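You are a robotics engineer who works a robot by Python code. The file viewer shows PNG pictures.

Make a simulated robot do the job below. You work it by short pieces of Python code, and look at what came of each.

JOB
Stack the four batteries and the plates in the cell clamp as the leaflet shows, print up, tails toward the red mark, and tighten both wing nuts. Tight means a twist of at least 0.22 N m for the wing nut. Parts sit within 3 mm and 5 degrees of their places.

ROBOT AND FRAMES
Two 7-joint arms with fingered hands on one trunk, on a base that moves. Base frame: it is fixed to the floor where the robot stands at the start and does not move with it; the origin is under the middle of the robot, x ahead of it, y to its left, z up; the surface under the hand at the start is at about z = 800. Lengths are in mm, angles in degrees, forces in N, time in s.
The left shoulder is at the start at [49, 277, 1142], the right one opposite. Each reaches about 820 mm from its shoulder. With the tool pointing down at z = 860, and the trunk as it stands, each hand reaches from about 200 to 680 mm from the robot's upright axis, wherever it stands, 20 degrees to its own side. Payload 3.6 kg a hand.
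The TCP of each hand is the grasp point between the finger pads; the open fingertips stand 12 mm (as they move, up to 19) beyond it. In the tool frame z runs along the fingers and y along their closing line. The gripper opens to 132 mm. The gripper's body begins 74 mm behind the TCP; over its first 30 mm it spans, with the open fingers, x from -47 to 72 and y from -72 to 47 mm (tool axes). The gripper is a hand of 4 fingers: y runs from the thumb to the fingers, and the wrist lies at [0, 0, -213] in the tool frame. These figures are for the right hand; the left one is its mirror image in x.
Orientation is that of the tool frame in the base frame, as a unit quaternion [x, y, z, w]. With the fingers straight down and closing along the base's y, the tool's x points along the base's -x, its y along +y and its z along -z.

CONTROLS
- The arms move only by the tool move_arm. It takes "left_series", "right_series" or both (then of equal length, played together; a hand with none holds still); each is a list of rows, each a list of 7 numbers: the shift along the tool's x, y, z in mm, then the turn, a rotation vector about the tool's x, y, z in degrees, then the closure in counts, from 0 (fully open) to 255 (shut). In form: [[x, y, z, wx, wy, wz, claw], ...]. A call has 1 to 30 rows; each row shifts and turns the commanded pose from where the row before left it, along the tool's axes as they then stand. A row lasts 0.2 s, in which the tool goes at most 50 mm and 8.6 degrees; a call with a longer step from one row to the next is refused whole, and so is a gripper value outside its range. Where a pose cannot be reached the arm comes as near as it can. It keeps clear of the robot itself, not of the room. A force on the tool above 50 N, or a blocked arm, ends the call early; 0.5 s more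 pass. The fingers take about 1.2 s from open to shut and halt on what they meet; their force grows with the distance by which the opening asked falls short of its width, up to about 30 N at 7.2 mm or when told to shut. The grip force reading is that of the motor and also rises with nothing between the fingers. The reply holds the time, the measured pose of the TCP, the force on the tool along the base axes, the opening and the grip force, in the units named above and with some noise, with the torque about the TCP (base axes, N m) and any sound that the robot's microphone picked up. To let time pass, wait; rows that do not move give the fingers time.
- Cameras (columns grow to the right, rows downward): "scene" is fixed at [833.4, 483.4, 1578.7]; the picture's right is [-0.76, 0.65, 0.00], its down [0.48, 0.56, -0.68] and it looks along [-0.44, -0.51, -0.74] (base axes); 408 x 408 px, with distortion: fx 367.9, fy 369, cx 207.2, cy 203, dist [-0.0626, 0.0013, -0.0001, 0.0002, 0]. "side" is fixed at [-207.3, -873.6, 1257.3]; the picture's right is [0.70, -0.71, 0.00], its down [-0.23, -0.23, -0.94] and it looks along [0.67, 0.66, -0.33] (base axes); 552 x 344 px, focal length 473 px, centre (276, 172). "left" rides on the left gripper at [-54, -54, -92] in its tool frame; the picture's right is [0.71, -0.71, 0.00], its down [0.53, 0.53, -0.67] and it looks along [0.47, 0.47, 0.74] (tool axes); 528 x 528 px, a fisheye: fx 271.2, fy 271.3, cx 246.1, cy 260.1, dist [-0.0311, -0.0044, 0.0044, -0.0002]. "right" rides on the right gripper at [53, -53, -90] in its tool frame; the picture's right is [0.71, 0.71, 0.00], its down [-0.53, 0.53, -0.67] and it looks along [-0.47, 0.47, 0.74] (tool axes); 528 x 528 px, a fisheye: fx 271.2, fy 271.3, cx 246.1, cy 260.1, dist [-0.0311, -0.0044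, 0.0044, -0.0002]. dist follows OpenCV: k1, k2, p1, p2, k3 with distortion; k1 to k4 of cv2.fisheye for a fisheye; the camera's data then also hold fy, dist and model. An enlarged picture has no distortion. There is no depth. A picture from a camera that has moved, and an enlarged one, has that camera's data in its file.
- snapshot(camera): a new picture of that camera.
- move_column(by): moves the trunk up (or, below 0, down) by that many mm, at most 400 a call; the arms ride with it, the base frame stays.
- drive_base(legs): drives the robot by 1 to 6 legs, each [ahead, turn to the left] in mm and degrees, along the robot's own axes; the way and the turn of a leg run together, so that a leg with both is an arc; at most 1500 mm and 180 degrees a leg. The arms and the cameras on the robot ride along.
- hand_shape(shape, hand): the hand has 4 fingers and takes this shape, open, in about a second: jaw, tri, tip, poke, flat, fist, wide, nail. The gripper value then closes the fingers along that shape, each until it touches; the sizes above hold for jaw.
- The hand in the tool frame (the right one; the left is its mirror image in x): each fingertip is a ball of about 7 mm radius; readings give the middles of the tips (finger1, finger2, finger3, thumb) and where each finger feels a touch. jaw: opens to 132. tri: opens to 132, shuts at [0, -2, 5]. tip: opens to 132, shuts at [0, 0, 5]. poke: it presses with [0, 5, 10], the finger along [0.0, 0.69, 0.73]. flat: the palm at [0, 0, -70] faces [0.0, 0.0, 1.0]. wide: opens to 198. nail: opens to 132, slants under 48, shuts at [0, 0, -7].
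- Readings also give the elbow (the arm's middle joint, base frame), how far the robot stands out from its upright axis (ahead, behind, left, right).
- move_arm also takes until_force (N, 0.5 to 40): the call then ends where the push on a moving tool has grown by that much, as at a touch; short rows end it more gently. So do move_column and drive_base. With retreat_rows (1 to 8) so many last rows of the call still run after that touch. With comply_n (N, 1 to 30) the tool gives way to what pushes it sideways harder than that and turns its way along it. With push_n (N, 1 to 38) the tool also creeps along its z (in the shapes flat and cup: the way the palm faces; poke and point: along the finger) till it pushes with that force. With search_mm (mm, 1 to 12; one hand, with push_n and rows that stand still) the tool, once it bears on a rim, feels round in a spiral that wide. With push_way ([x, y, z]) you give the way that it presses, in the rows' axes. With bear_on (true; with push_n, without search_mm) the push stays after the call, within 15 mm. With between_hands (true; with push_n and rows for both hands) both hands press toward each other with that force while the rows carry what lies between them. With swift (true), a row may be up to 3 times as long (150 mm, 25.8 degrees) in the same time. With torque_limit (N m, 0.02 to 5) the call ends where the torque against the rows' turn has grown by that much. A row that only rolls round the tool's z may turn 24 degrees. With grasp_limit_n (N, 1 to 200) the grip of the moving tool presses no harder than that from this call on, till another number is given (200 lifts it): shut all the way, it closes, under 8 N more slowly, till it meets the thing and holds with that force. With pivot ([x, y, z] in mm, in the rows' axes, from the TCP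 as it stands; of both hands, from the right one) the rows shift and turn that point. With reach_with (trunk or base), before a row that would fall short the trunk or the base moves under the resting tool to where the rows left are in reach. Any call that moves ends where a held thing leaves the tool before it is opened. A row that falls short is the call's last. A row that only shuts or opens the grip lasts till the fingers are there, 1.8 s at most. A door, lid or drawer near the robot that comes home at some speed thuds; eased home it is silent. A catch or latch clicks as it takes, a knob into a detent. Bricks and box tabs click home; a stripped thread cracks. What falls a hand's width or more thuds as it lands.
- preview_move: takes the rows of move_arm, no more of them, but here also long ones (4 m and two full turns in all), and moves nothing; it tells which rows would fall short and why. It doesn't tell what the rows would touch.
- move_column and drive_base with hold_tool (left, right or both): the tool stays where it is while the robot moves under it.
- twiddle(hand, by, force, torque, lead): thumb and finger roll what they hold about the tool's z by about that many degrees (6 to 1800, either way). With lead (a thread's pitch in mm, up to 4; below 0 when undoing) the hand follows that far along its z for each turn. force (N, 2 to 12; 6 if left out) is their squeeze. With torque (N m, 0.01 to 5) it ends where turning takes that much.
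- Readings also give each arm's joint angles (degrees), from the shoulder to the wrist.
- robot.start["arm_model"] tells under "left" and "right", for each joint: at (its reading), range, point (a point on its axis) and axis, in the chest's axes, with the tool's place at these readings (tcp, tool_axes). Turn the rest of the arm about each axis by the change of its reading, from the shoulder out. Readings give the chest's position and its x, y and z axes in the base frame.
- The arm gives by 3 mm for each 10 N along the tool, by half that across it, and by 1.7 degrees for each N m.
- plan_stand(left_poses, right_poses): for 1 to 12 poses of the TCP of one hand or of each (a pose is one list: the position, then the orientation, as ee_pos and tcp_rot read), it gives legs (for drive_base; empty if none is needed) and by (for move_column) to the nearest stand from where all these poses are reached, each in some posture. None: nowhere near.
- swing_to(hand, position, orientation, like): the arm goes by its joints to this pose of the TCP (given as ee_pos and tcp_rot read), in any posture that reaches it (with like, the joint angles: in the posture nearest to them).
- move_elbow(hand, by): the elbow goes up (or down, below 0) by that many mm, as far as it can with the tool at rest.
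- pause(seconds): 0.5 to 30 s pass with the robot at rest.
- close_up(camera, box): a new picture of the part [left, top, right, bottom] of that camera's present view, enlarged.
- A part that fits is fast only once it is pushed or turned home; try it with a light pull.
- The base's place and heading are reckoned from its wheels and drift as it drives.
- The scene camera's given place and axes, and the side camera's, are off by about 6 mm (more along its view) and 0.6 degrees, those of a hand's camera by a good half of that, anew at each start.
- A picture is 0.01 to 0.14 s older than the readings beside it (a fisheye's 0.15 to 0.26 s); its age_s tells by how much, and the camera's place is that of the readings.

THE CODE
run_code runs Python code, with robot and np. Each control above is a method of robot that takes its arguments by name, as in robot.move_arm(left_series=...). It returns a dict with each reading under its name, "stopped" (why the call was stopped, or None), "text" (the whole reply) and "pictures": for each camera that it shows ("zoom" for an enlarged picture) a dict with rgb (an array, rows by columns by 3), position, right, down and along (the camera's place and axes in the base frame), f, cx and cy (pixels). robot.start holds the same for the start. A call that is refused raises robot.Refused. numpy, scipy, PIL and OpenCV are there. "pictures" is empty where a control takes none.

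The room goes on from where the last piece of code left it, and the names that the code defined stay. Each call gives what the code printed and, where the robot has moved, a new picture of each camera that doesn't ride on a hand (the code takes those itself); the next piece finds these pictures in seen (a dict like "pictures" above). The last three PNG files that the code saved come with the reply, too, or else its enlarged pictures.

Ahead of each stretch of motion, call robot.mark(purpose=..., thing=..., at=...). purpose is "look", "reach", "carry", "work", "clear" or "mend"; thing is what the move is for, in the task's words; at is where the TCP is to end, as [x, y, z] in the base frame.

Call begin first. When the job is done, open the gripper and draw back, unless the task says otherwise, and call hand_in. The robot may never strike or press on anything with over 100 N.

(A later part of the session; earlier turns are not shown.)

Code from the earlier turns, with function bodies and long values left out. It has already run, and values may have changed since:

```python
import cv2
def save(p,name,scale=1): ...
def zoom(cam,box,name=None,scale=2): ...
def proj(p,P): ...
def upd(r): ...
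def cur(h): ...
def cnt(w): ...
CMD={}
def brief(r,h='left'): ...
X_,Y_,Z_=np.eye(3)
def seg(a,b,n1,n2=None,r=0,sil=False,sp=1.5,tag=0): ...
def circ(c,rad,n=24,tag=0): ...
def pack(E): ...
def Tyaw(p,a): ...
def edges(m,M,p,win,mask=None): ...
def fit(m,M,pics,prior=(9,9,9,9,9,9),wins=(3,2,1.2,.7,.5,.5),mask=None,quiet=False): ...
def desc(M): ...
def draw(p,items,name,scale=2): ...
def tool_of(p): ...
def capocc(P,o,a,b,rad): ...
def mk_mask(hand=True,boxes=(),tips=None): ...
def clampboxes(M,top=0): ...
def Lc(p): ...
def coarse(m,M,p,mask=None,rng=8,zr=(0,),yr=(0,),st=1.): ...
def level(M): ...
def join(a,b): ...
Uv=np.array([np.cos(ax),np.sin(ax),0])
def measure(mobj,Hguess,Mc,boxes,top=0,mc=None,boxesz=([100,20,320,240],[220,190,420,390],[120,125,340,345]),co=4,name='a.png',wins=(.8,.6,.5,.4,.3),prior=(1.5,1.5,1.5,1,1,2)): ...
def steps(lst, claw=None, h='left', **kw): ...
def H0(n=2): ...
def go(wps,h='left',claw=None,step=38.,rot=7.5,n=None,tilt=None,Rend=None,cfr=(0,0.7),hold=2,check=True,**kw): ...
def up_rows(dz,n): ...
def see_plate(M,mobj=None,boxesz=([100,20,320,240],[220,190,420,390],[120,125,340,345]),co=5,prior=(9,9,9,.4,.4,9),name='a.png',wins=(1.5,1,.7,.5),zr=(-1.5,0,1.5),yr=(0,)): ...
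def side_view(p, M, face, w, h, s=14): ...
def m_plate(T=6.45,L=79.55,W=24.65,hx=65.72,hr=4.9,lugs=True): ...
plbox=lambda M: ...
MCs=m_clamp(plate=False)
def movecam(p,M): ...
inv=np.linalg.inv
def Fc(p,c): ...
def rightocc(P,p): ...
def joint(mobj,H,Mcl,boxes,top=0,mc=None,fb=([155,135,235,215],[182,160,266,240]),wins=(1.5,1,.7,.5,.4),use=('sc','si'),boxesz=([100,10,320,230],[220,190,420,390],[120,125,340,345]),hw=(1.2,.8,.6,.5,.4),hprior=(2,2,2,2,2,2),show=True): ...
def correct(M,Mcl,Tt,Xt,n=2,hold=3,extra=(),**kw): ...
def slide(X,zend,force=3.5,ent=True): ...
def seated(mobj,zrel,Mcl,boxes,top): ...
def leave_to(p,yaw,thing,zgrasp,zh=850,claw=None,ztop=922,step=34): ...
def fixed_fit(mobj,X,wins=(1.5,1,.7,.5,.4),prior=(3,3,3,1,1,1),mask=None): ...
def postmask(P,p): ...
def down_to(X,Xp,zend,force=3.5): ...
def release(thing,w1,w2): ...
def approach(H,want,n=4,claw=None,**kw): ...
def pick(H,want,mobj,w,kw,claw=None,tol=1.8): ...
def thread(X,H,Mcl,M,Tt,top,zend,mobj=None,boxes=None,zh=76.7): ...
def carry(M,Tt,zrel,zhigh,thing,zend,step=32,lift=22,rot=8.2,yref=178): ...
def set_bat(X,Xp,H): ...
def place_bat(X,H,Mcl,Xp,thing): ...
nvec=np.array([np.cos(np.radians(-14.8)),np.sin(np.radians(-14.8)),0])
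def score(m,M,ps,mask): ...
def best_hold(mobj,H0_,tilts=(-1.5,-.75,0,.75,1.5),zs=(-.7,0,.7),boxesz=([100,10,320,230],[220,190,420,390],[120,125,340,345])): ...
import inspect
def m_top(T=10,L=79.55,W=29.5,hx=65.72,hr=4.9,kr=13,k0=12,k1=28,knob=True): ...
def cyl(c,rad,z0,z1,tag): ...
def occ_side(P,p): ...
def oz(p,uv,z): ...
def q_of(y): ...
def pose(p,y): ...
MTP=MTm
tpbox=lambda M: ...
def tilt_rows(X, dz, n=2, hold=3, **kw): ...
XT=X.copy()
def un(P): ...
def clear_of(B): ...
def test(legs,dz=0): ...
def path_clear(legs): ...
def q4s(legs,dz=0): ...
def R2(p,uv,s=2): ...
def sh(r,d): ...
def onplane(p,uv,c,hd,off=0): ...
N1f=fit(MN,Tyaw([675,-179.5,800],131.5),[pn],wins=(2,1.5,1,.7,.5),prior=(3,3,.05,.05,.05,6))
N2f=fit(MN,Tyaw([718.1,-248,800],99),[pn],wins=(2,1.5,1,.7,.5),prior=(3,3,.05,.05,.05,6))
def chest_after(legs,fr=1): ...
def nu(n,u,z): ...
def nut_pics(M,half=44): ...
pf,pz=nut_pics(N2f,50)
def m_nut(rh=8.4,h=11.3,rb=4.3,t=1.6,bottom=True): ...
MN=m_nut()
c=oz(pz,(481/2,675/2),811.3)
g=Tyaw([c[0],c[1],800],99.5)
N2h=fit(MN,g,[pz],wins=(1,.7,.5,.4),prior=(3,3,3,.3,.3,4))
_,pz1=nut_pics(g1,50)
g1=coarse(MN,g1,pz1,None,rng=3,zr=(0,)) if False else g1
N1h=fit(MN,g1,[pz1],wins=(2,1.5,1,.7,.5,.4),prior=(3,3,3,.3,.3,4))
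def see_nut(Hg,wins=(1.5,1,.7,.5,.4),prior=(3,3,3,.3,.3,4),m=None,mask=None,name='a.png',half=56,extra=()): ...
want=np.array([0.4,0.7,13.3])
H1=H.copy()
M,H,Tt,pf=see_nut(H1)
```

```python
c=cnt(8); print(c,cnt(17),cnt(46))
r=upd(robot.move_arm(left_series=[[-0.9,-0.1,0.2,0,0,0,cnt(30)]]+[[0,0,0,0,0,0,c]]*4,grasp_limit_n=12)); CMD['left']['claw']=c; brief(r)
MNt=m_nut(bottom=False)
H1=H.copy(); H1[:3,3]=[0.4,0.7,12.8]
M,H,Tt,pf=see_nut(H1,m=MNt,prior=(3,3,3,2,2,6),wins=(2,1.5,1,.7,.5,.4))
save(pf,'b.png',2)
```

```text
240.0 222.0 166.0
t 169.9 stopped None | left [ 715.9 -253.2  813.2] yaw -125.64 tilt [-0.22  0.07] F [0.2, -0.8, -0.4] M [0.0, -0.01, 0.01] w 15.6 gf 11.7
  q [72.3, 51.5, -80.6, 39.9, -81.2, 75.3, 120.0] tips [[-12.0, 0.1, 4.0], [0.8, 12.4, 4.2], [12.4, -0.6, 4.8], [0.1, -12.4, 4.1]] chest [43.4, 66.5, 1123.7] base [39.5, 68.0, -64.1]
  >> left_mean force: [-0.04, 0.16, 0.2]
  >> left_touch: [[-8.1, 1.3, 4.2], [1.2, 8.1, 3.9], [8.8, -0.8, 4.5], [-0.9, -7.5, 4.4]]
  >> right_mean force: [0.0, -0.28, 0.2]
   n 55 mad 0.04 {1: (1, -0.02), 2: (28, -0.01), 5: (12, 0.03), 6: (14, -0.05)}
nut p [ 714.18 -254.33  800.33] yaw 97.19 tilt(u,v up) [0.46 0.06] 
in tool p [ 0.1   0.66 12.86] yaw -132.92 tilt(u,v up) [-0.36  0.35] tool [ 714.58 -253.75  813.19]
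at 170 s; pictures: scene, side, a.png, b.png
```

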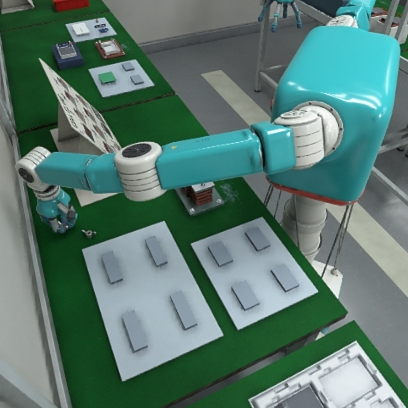

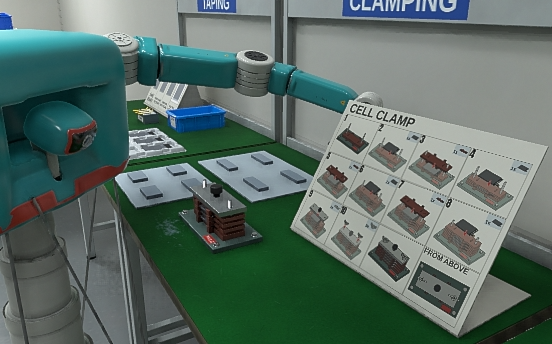

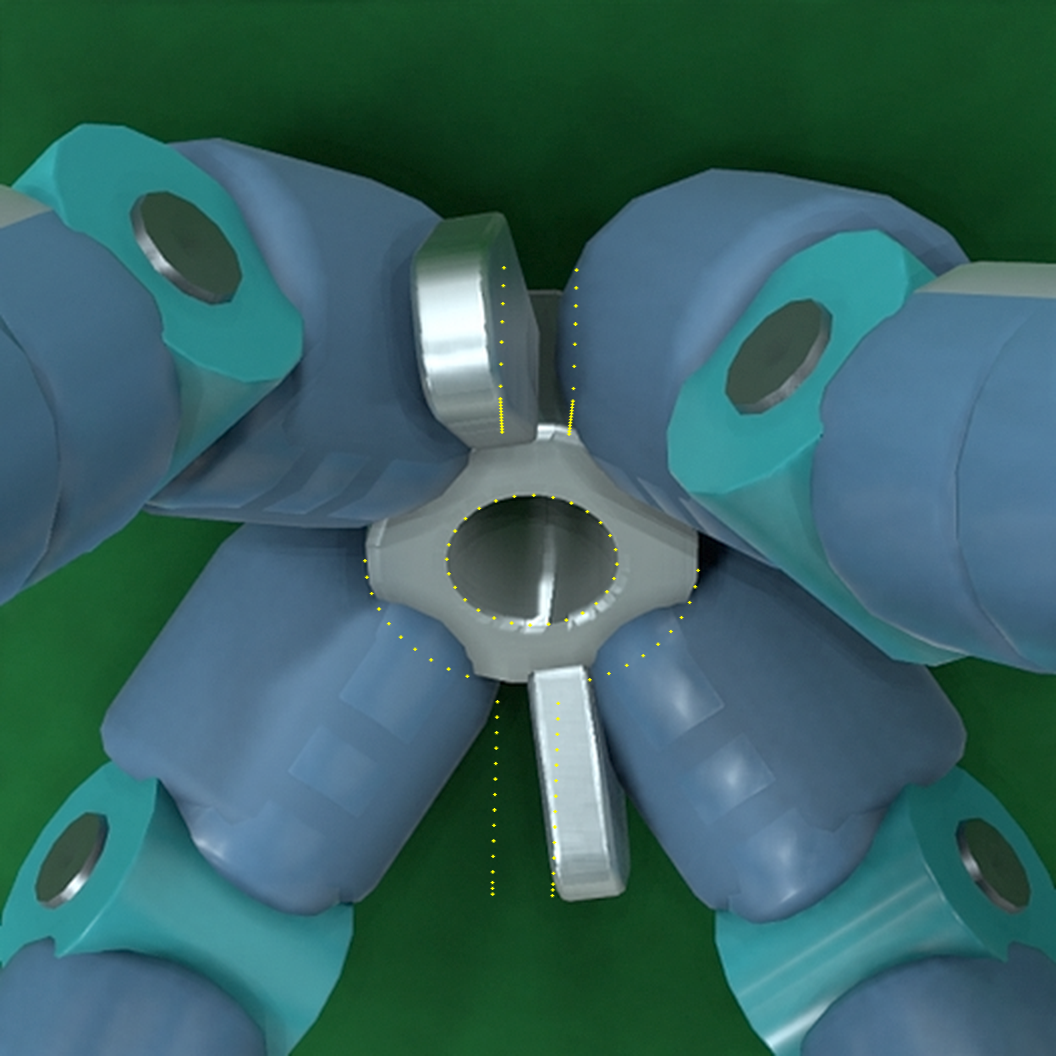

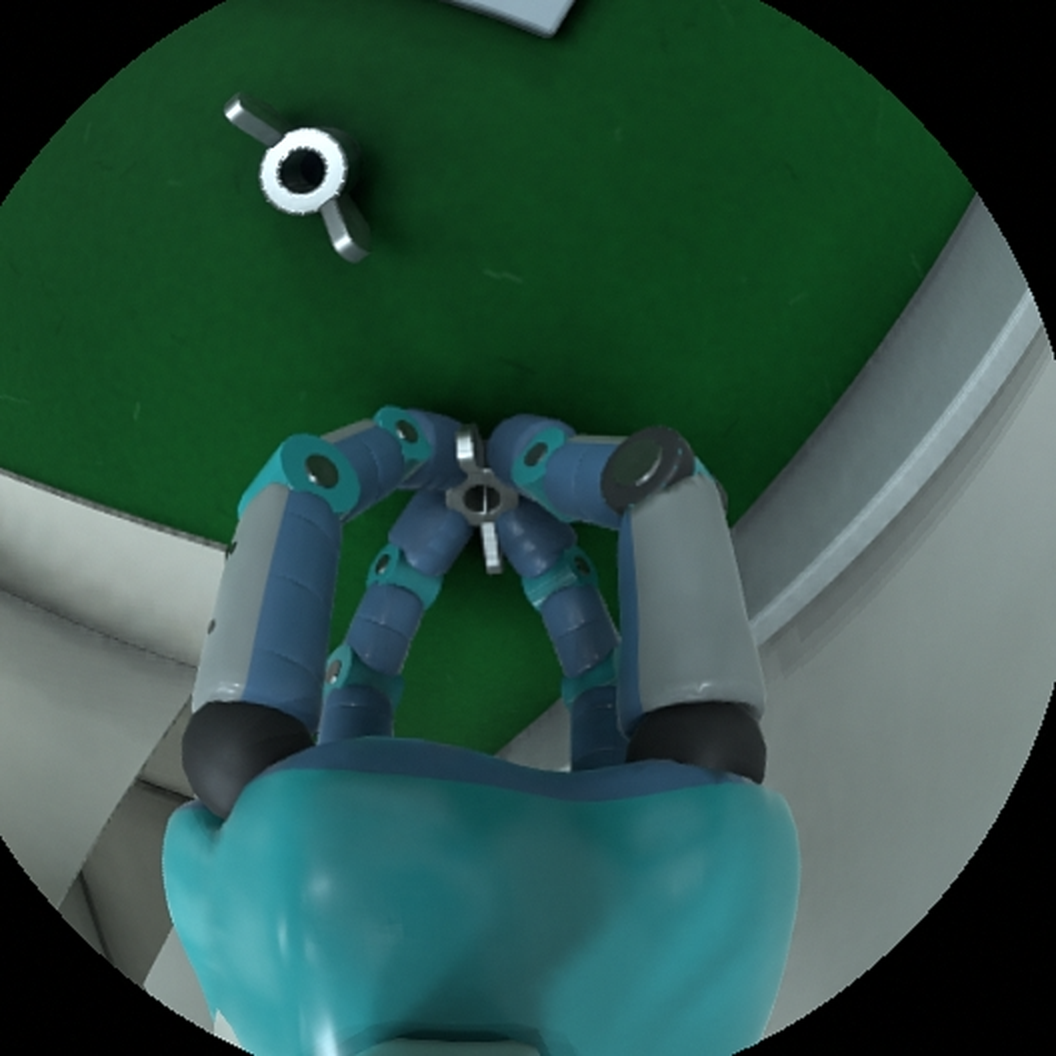

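```python
def nut_in_hand(H0,yr=(-12,-8,-4,0,4,8,12),name='a.png',m=None,quiet=False):
    m=m or MNt
    pf=Lc(robot.snapshot(camera='left')['pictures']['left']); c=proj(pf,(tool_of(pf)@H0@[0,0,9,1])[:3])[0]; half=56
    pz=Lc(zoom('left',[int(c[0]-half),int(c[1]-half),int(c[0]+half),int(c[1]+half)])); Tt=tool_of(pz)
    edges(m,Tt@H0,pz,1); pz['_m']=cv2.erode(pz['_m'],np.ones((13,13)))
    best=None
    for y in yr:
        M=fit(m,Tt@H0@Tyaw([0,0,0],y),[pz],wins=(1,.7,.5,.3),prior=(2,2,2,4,4,6),quiet=True)
        ok,q,n,sc,uv=edges(m,M,pz,.4); e=np.abs(((q-uv)*n).sum(1)/sc); s=np.exp(-(e[ok]/.12)**2).sum()
        if best is None or s>best[0]: best=(s,M)
    M=fit(m,best[1],[pz],wins=(.4,.3),prior=(2,2,2,6,6,6),quiet=quiet); H=inv(Tt)@M
    print('score %.0f'%best[0],'nut',desc(M),'\nin tool',desc(H))
    if name: draw(pz,[(m,M,(255,255,0))],name)
    return M,H,Tt,pf
M,H,Tt,pf=nut_in_hand(H,yr=(9,12,15))
```

```text
n 76 mad 0.05 {1: (10, -0.07), 2: (28, 0.05), 5: (19, 0.01), 6: (19, 0.11)}
score 54 nut p [ 713.88 -254.29  800.09] yaw 108.92 tilt(u,v up) [2.06 1.33] 
in tool p [-0.17  0.8  13.11] yaw -144.65 tilt(u,v up) [-1.88 -0.94]
at 170 s; pictures: a.png
```

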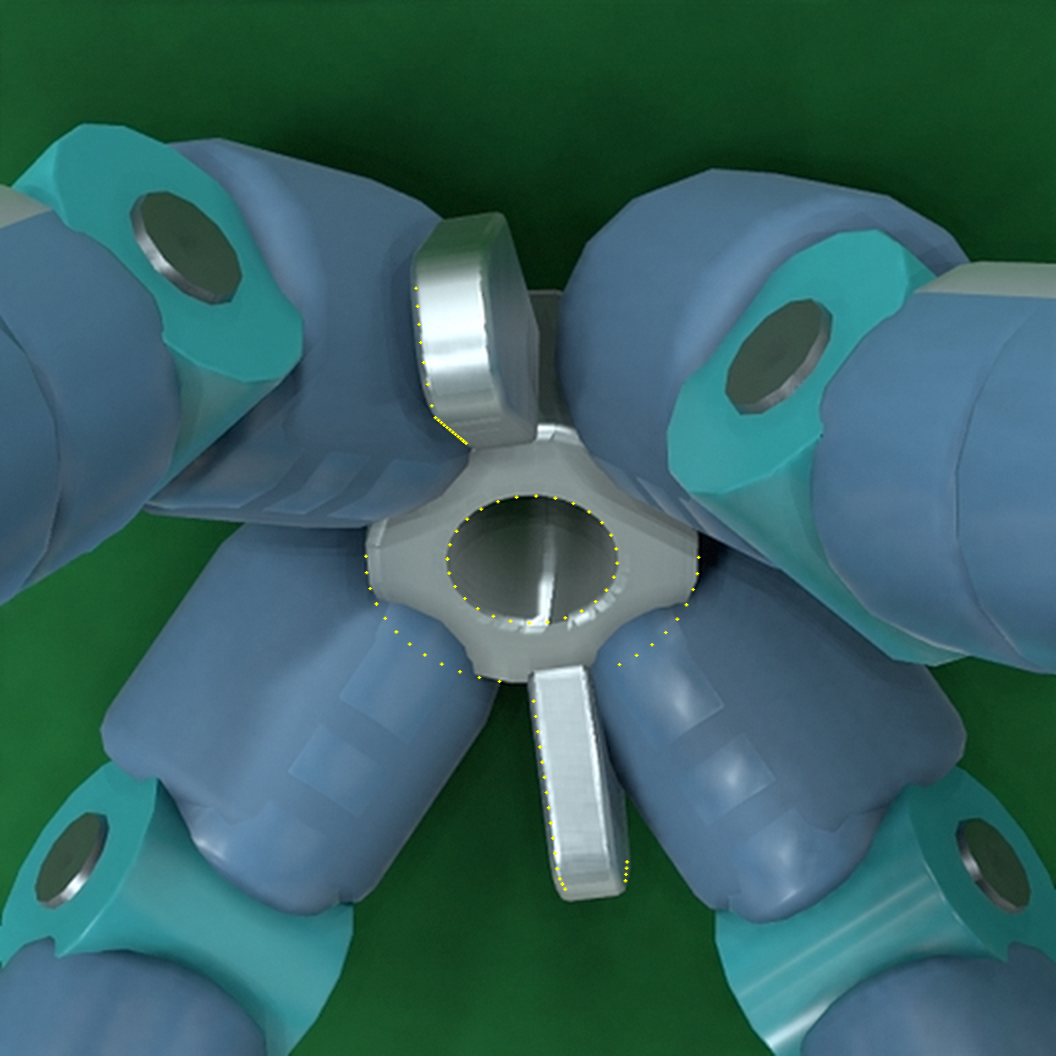

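```python
HN=H.copy(); CMD['left']['yaw']=234.3
pA=np.array([332.4,-206.3,890.2])
robot.mark(purpose='carry',thing='first wing nut',at=[pA[0],pA[1],902])
P,R=cur('left')
go([(P+Z_*20,234.3),(nu(735,-35,872),233),(nu(670,-10,908),226),(nu(540,-22,926),208),(nu(425,-85,926),192),((pA[0]+3,pA[1]+1.5,919),186.5),((pA[0],pA[1],911),186)],tilt=0,step=38,hold=3)
MF=Tyaw([350.2,-139.3,822.45],75.22)
Mcl=Tyaw([0,0,0],0); Mcl=Tyaw([349.7,-142.8,822.9],74.7)
pf=Lc(robot.snapshot(camera='left')['pictures']['left'])
draw(pf,[(MTP,Mcl@XT,(255,255,0)),(MCs,Mcl,(255,0,255))],'a.png')
zoom('side',[200,170,260,220],'b.png'); zoom('scene',[155,135,225,205],'c.png');
```

```text
t 173.8 stopped None | left [ 333.7 -204.9  909.4] yaw -173.84 tilt [ 0.01 -0.16] F [0.1, 0.0, -0.7] M [0.0, 0.02, -0.02] w 15.7 gf 12.2
  q [85.8, 51.0, -79.2, 118.7, -89.7, 81.7, 155.3] tips [[-12.0, 0.1, 4.0], [0.8, 12.4, 4.2], [12.4, -0.6, 4.8], [0.1, -12.4, 4.1]] chest [42.5, 65.5, 1128.3] base [39.5, 68.0, -64.1]
  >> left_mean force: [0.09, 0.11, 0.01]
  >> left_touch: [[-7.7, 1.0, 3.7], [0.7, 7.8, 4.1], [9.2, -0.2, 4.5], [-0.8, -7.3, 3.4]]
  >> right_mean force: [0.22, 0.04, -0.08]
at 174 s; pictures: scene, side, a.png, b.png, c.png
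```

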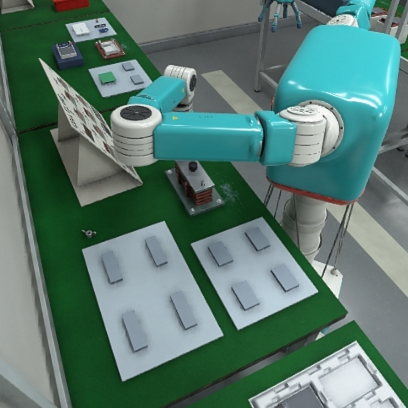

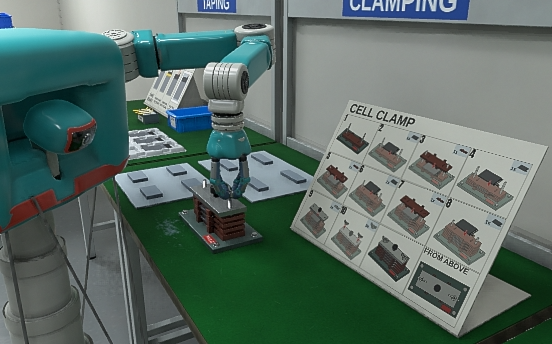

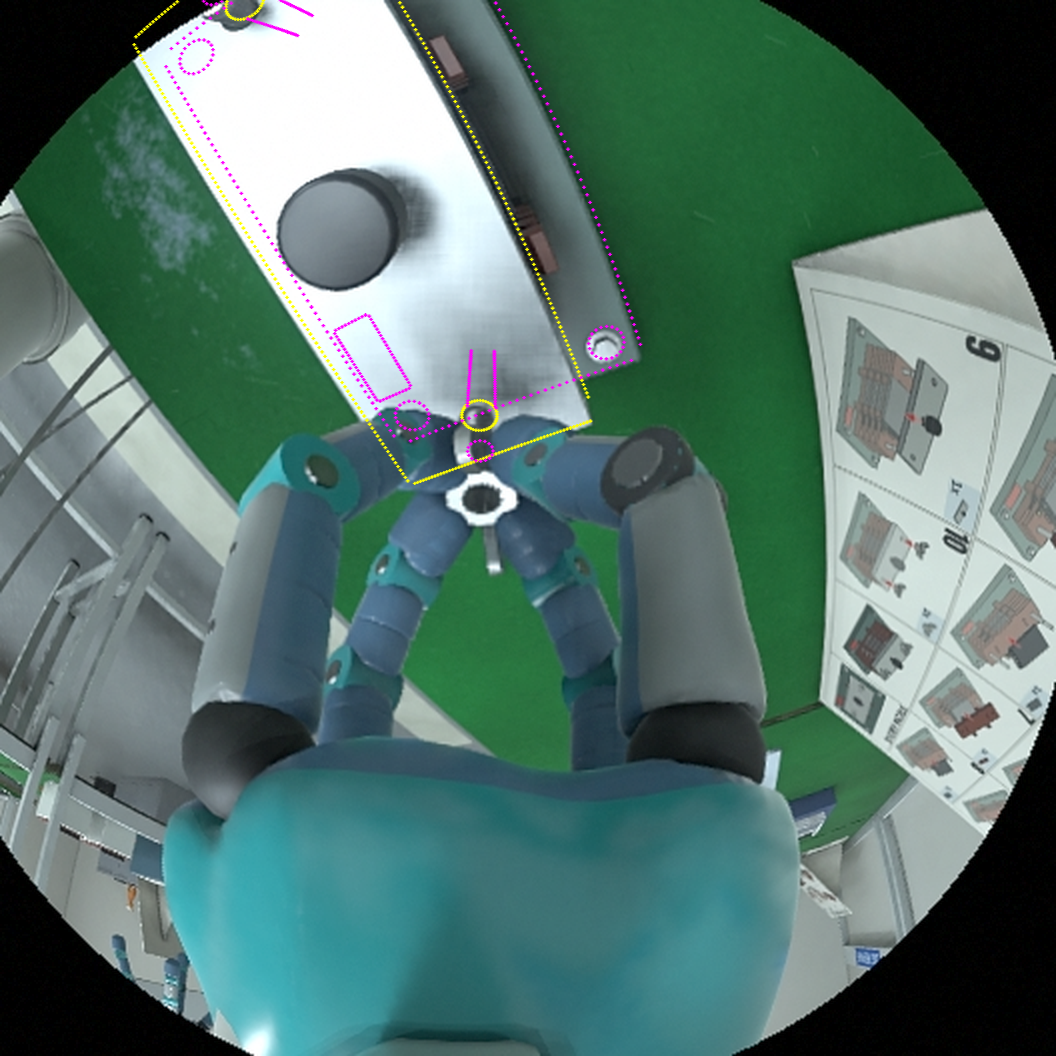

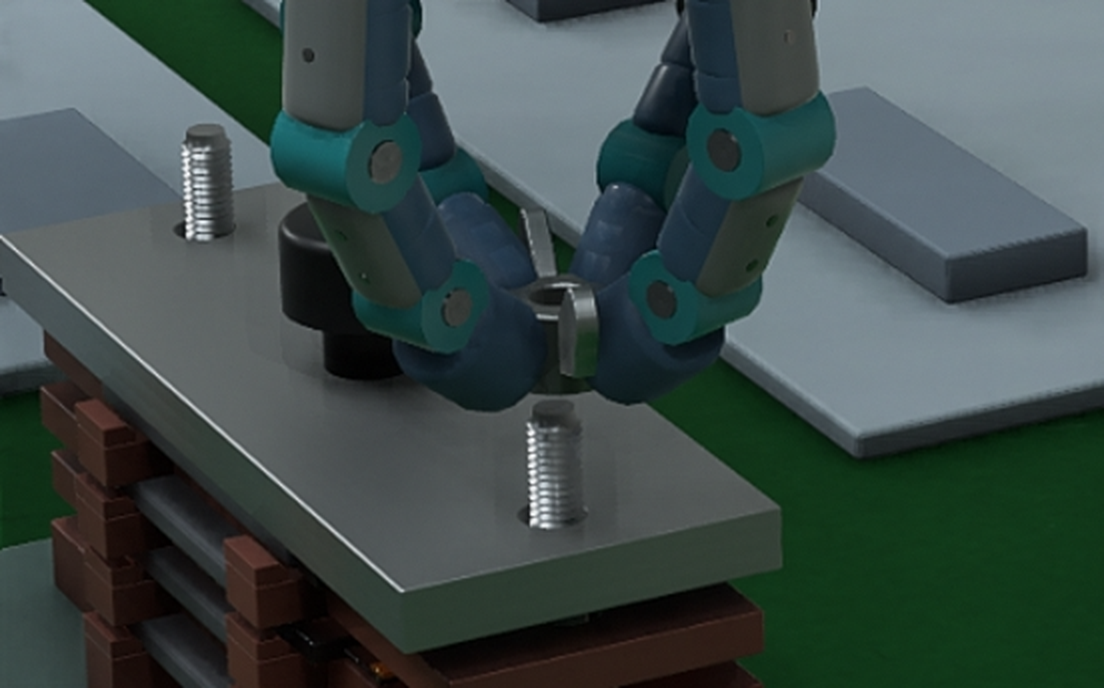

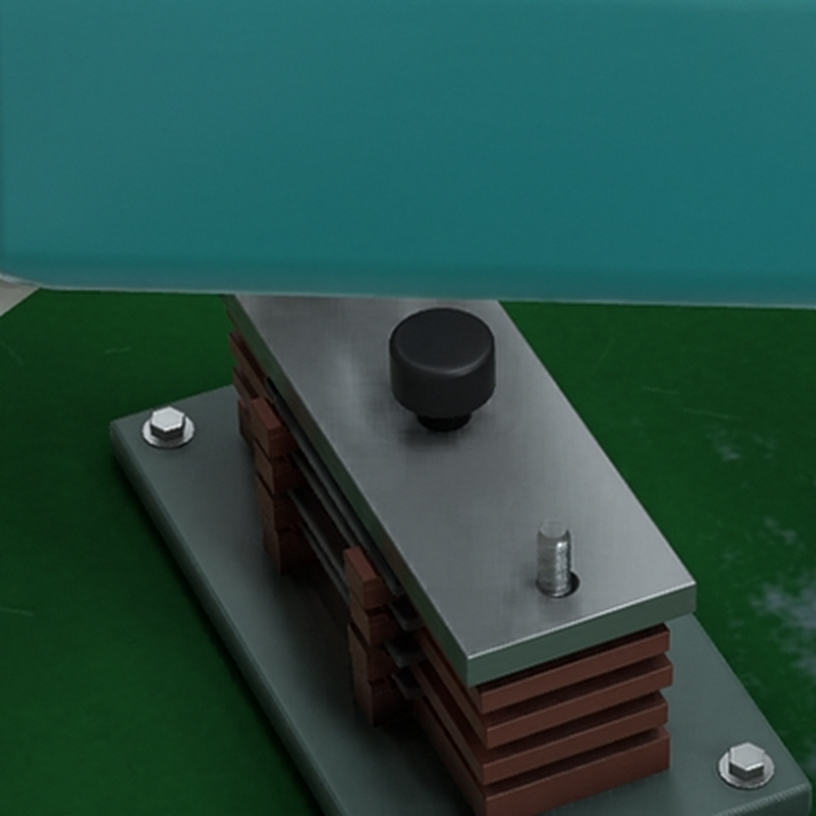

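```python
def m_knob(r=12.75,z0=10,z1=24,rr=1.5):
    E=[]
    for a in np.arange(60)*2*np.pi/60:
        e=np.array([np.cos(a),np.sin(a),0]); tt=np.array([-np.sin(a),np.cos(a),0])
        E.append(((r-rr)*e+(z1-rr)*Z_,tt,Z_,e,rr,True,21)); E.append(((r-rr)*e+(z0+rr)*Z_,tt,-Z_,e,rr,True,22))
    return pack(E)
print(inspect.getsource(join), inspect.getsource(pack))
def movem(m,X):
    o=dict(m); o['P']=m['P']@X[:3,:3].T+X[:3,3]
    for k in('t','n1','n2'): o[k]=m[k]@X[:3,:3].T
    return o
MTK=join(MTP,m_knob())
def hmask(P,p):
    if 'cam' in p and p['cam']=='l': return np.ones(len(P),bool)
    return np.ones(len(P),bool)
XT2=fixed_fit(MTK,XT,wins=(1.5,1,.7,.5,.4),prior=(3,3,1,.5,.5,1))
```

```text
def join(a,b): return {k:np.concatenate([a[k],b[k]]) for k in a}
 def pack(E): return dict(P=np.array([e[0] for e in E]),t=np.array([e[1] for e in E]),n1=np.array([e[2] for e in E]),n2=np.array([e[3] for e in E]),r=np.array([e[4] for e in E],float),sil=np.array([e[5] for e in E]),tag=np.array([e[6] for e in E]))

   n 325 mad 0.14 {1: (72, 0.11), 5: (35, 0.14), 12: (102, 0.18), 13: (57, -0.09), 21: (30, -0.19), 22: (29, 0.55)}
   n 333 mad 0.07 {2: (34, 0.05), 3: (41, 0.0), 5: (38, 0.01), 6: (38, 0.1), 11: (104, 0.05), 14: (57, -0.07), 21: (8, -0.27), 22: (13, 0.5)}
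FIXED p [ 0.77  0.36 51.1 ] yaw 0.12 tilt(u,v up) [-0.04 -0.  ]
at 174 s; pictures: b.png, c.png
```

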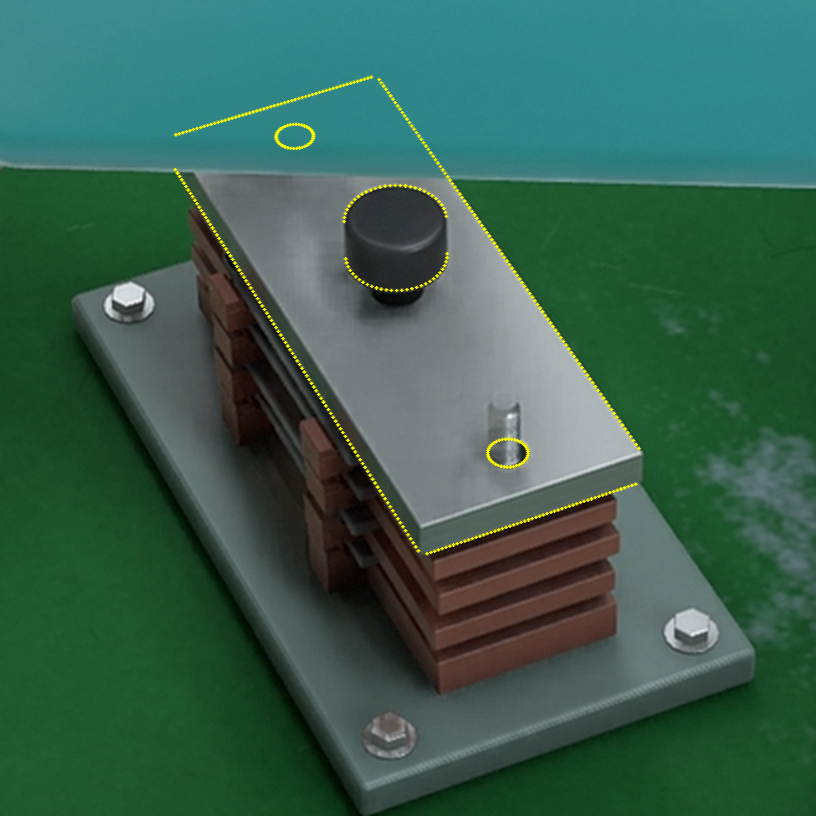

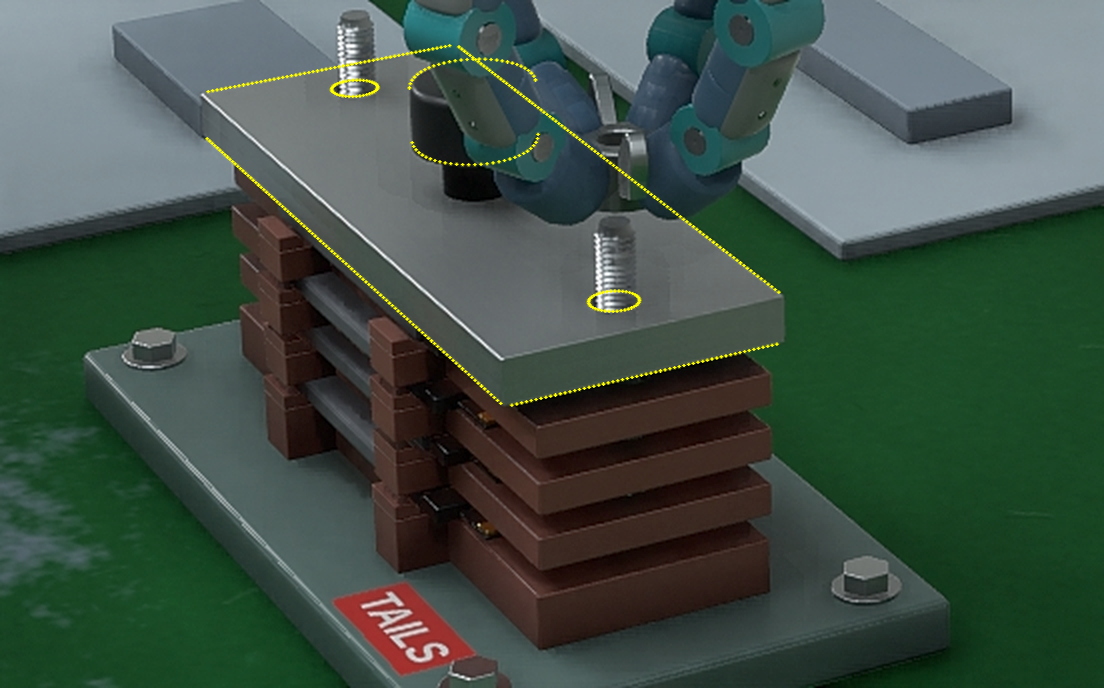

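```python
MTK=join(MTP,m_knob(z0=9.3,z1=23.7)); XT=Tyaw([0.75,0.36,51.12],0.11)
def sub(m,keep):
    k=np.isin(m['tag'],keep); return {a:b[k] for a,b in m.items()}
mm=movem(MTK,XT); mm['tag']=mm['tag']+100
MS=join(mm,sub(MCs,[9,10,11,12,13,14,15]))
def stackmask(Mcl,nuts=()):
    B=[(Mcl@XT,(-79.2,-29.2,-9.7),(79.2,29.2,-0.3))]+clampboxes(Mcl,36)
    def f(P,p):
        ok=mk_mask(True,B)(P,p); q=(P-Mcl[:3,3])@Mcl[:3,:3]; kn=np.hypot(q[:,0],q[:,1])<15
        ok&=kn|~capocc(P,p['position'],(Mcl@[.7,.4,62,1])[:3],(Mcl@[.7,.4,72,1])[:3],14)
        for s,z in nuts: ok&=~capocc(P,p['position'],(Mcl@[s*65.7,0,z+4,1])[:3],(Mcl@[s*65.7,0,z+14,1])[:3],21)
        return ok
    return f
def locate(Mcl,boxes=([90,0,330,240],),co=3,name='a.png',nuts=(),wins=(1.5,1,.7,.5,.4),quiet=False):
    pf=Lc(robot.snapshot(camera='left')['pictures']['left']); ps=[Lc(zoom('left',b)) for b in boxes]; Tt=tool_of(pf)
    if co: Mcl=coarse(MS,level(Mcl),pf,stackmask(Mcl,nuts),rng=co,zr=(-1.5,0,1.5))
    Mcl=fit(MS,Mcl,ps,wins=wins,mask=stackmask(Mcl,nuts),prior=(5,5,5,.6,.6,3),quiet=quiet); Tc=inv(Mcl)@Tt
    print('clamp',desc(Mcl)); print('tool in clamp',Tc[:3,3],'axis',np.degrees(-Tc[:2,2]).round(2),'yaw %.1f'%np.degrees(np.arctan2(Tc[1,0],Tc[0,0])))
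    if name: draw(ps[0],[(MS,Mcl,(255,255,0))],name)
    return Mcl,Tc
Mcl,Tc=locate(Mcl,boxes=([90,0,330,240],[180,120,330,270]))
M,H,Tt,pf=nut_in_hand(HN,yr=(0,),name='c.png')
XN=Tc@H; print('nut in clamp',desc(XN),'off post',XN[:3,3]-[-65.72,0,67.7])
ps=Fc(zoom('side',[208,175,252,211]),'si')
PO=pack(circ((-65.72,0,67.7),3.2,24,tag=9))
draw(ps,[(MN,XN,(255,255,0)),(PO,np.eye(4),(255,0,255))],'b.png')
```

```text
n 384 mad 0.09 {9: (13, -0.05), 12: (60, -0.01), 14: (8, -0.01), 15: (32, -0.19), 101: (82, 0.05), 103: (31, -0.01), 105: (36, 0.16), 106: (15, 0.01), 112: (49, -0.28), 121: (36, -0.13), 122: (22, 0.29)}
   n 101 mad 0.11 {12: (17, 0.06), 14: (8, 0.03), 15: (20, -0.22), 106: (19, 0.11), 112: (28, 0.48), 121: (6, 0.06), 122: (3, 0.06)}
clamp p [ 347.48 -144.08  822.62] yaw 75.10 tilt(u,v up) [-0.03 -0.29]
tool in clamp [-64.93  -2.51  87.31] axis [ 0.32 -0.33] yaw -158.9
   n 61 mad 0.05 {1: (5, -0.06), 2: (21, 0.18), 5: (19, 0.01), 6: (16, -0.0)}
score 49 nut p [ 332.02 -207.62  897.09] yaw 61.93 tilt(u,v up) [0.63 0.16] 
in tool p [ 0.14  0.76 12.89] yaw -145.68 tilt(u,v up) [-0.97 -0.2 ]
nut in clamp p [-65.41  -1.77  74.43] yaw -13.17 tilt(u,v up) [0.58 0.45] off post [ 0.31 -1.77  6.73]
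at 174 s; pictures: a.png, c.png, b.png
```

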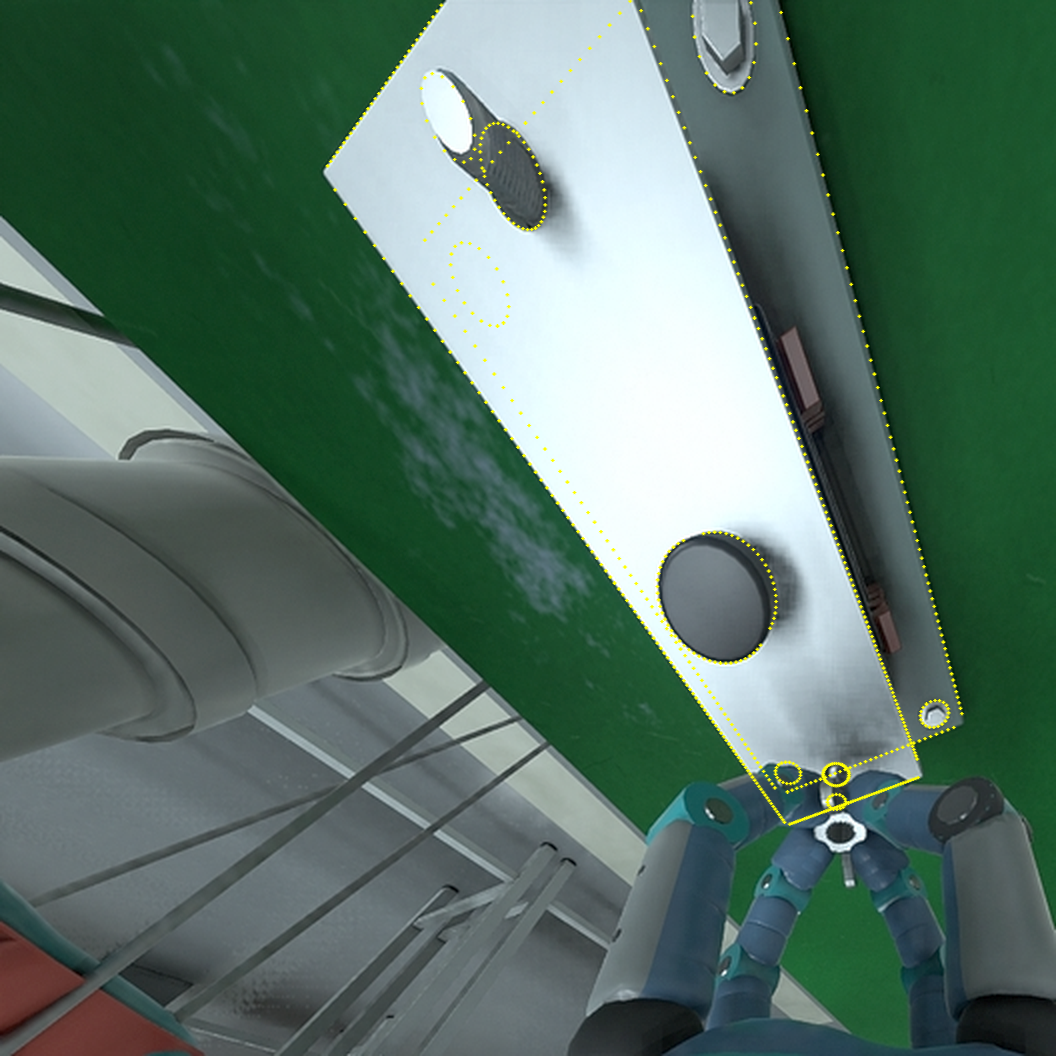

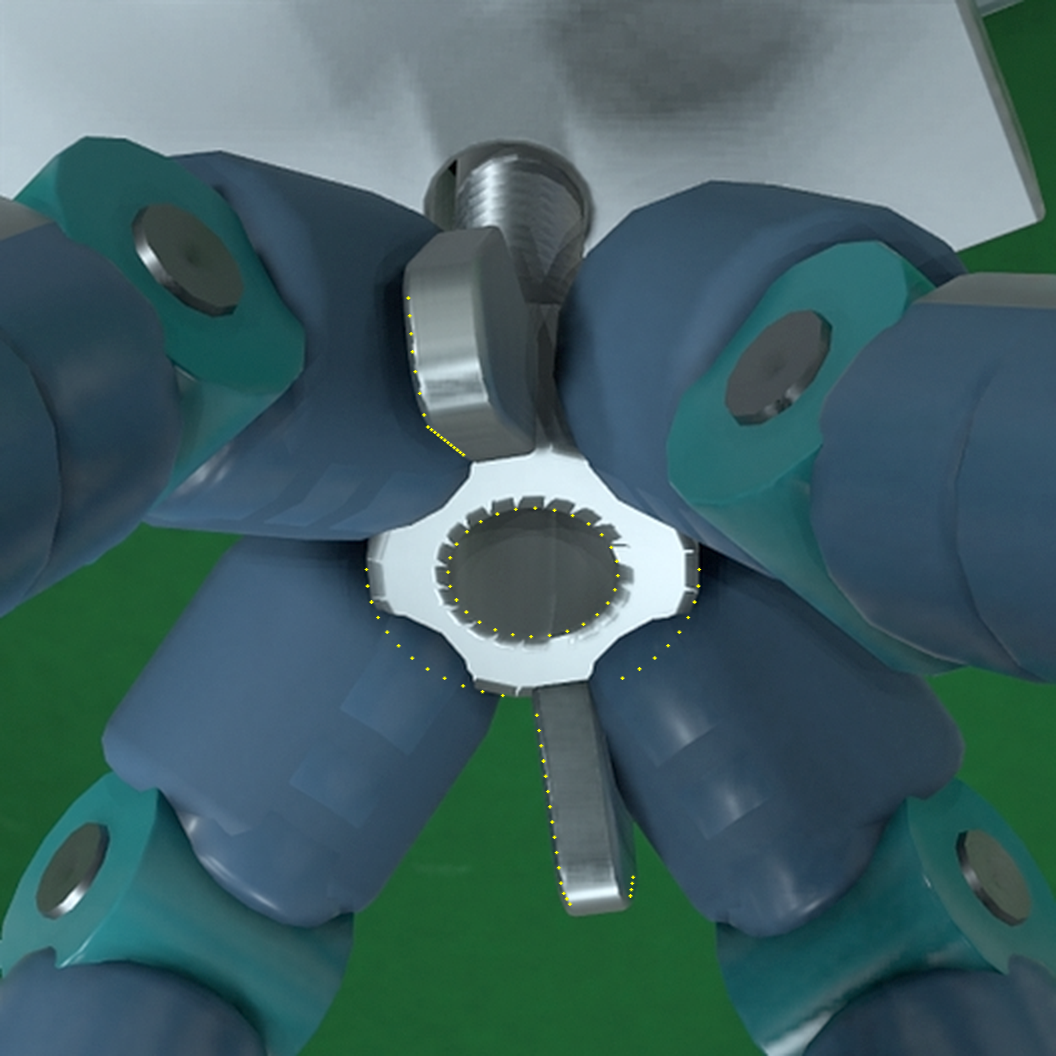

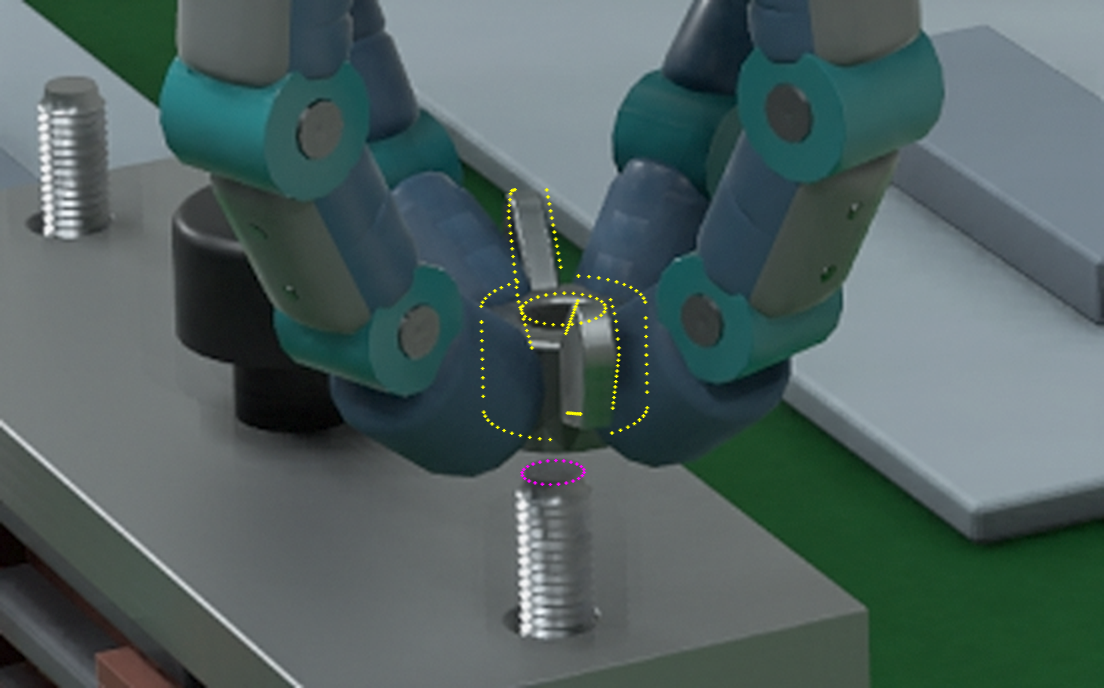

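```python
r=steps([(-0.05,1.05,-1.5),(0,0,-1.5),(0,0,-1.5),(0,0,-1.2)]+[(0,0,-0.8)]*7+[(0,0,0)]*2,until_force=2.5)
print([ (k,v) for k,v in r.items() if 'stopped' in k or 'sound' in k])
def side_view(Tc,H,name='b.png',s=-1):
    XN=Tc@H; print('nut in clamp',desc(XN),'off post',XN[:3,3]-[s*65.72,0,67.7])
    ps=Fc(zoom('side',[208,175,252,211] if s<0 else [185,163,229,199]),'si')
    draw(ps,[(MN,XN,(255,255,0)),(pack(circ((s*65.72,0,67.7),3.2,24,tag=9)),np.eye(4),(255,0,255))],name); return ps
Mcl,Tc=locate(Mcl,boxes=([120,40,330,250],[180,120,330,270]),name=None,quiet=True)
M,H,Tt,pf=nut_in_hand(H,yr=(0,),name='c.png')
ps=side_view(Tc,H)
```

```text
t 176.9 stopped None | left [ 331.7 -206.8  898.9] yaw -173.84 tilt [ 0.01 -0.16] F [-0.7, 1.0, -0.4] M [0.0, 0.02, 0.04] w 15.6 gf 11.8
  q [84.9, 50.4, -79.9, 118.5, -91.1, 81.0, 155.6] tips [[-12.0, 0.1, 4.0], [0.8, 12.4, 4.2], [12.4, -0.6, 4.8], [0.1, -12.4, 4.1]] chest [42.5, 65.5, 1128.3] base [39.5, 68.0, -64.1]
  >> left_mean force: [-0.08, 0.32, -0.06]
  >> left_touch: [[-7.9, 1.1, 3.7], [1.2, 7.9, 3.5], [8.7, -1.9, 3.9], [-1.1, -8.1, 4.1]]
  >> right_mean force: [-0.12, 0.02, 0.2]
[('stopped', None)]
clamp p [ 347.51 -144.01  823.68] yaw 75.11 tilt(u,v up) [0.11 0.25]
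tool in clamp [-65.46  -0.72  76.42] axis [0.36 0.17] yaw -158.8
   n 63 mad 0.04 {1: (6, -0.05), 2: (21, 0.36), 5: (19, 0.01), 6: (17, -0.01)}
score 47 nut p [ 330.83 -207.85  886.98] yaw 62.32 tilt(u,v up) [1.23 0.64] 
in tool p [ 0.03  0.82 12.99] yaw -146.06 tilt(u,v up) [-1.49 -0.61]
nut in clamp p [-65.87  -0.01  63.43] yaw -12.79 tilt(u,v up) [1.18 0.37] off post [-0.15 -0.01 -4.27]
at 177 s; pictures: scene, side, c.png, b.png
```

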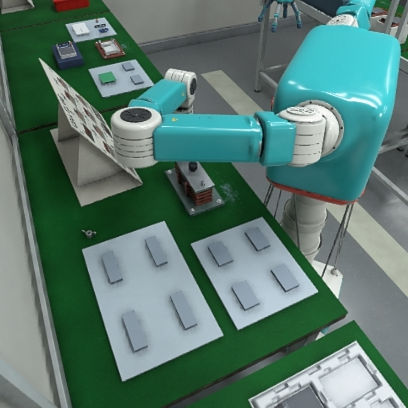

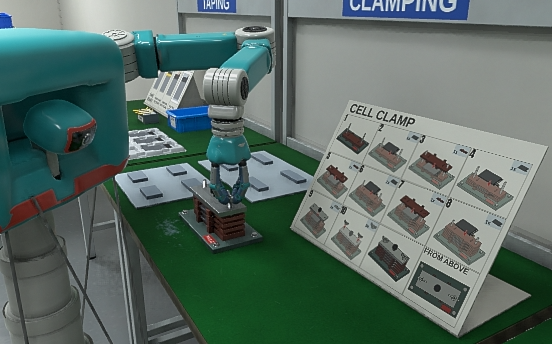

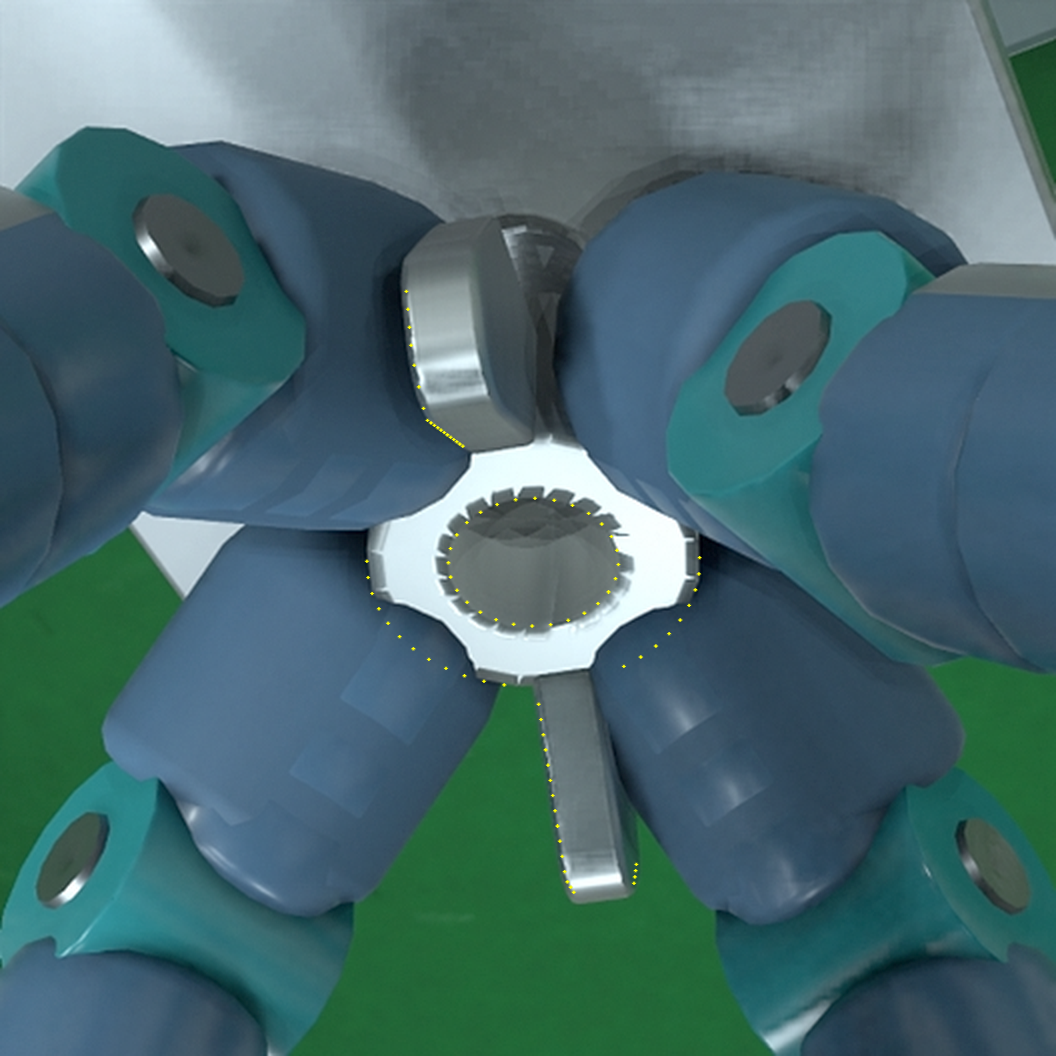

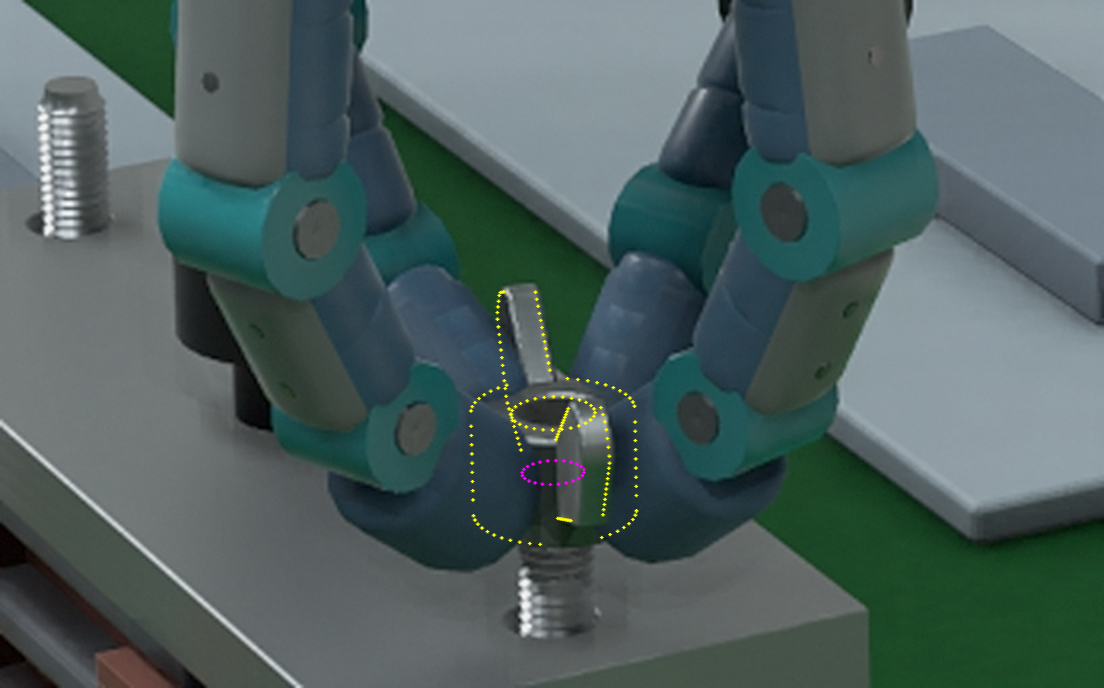

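```python
r=steps([(0,0,-0.8)]*10+[(0,0,0)]*2,until_force=2.5)
print([ (k,v) for k,v in r.items() if 'stopped' in k or 'sound' in k])
Mcl,Tc=locate(Mcl,boxes=([120,40,330,250],[180,120,330,270]),name=None,quiet=True)
M,H,Tt,pf=nut_in_hand(H,yr=(0,),name='c.png')
ps=side_view(Tc,H)
```

```text
t 179.8 stopped None | left [ 331.5 -204.9  891.8] yaw -173.84 tilt [ 0.01 -0.16] F [-0.5, 1.7, 0.3] M [-0.02, 0.03, 0.01] w 15.2 gf 12.0
  q [86.0, 50.5, -81.7, 118.6, -90.9, 79.5, 155.7] tips [[-12.0, 0.1, 4.0], [0.8, 12.4, 4.2], [12.4, -0.6, 4.8], [0.1, -12.4, 4.1]] chest [41.9, 65.2, 1122.5] base [39.5, 68.0, -64.1]
  >> left_mean force: [-0.81, 1.36, 1.16]
  >> left_touch: [[-7.4, 1.0, 4.4], [0.5, 8.6, 4.4], [9.5, -1.7, 4.7], [-1.6, -8.3, 3.5]]
  >> right_mean force: [0.34, -0.2, -0.01]
[('stopped', None)]
clamp p [ 347.54 -143.65  823.27] yaw 75.17 tilt(u,v up) [0.15 0.28]
tool in clamp [-65.04  -0.52  69.34] axis [0.34 0.16] yaw -158.9
   n 74 mad 0.09 {1: (10, -0.02), 2: (27, 0.06), 5: (19, 0.01), 6: (18, -0.05)}
score 38 nut p [ 329.97 -206.28  878.31] yaw 62.64 tilt(u,v up) [3.15 3.4 ] 
in tool p [-0.85  1.59 14.13] yaw -146.34 tilt(u,v up) [-3.37 -3.33]
nut in clamp p [-64.91   1.23  55.2 ] yaw -12.51 tilt(u,v up) [3.07 3.1 ] off post [  0.81   1.23 -12.5 ]
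at 180 s; pictures: scene, side, c.png, b.png
```

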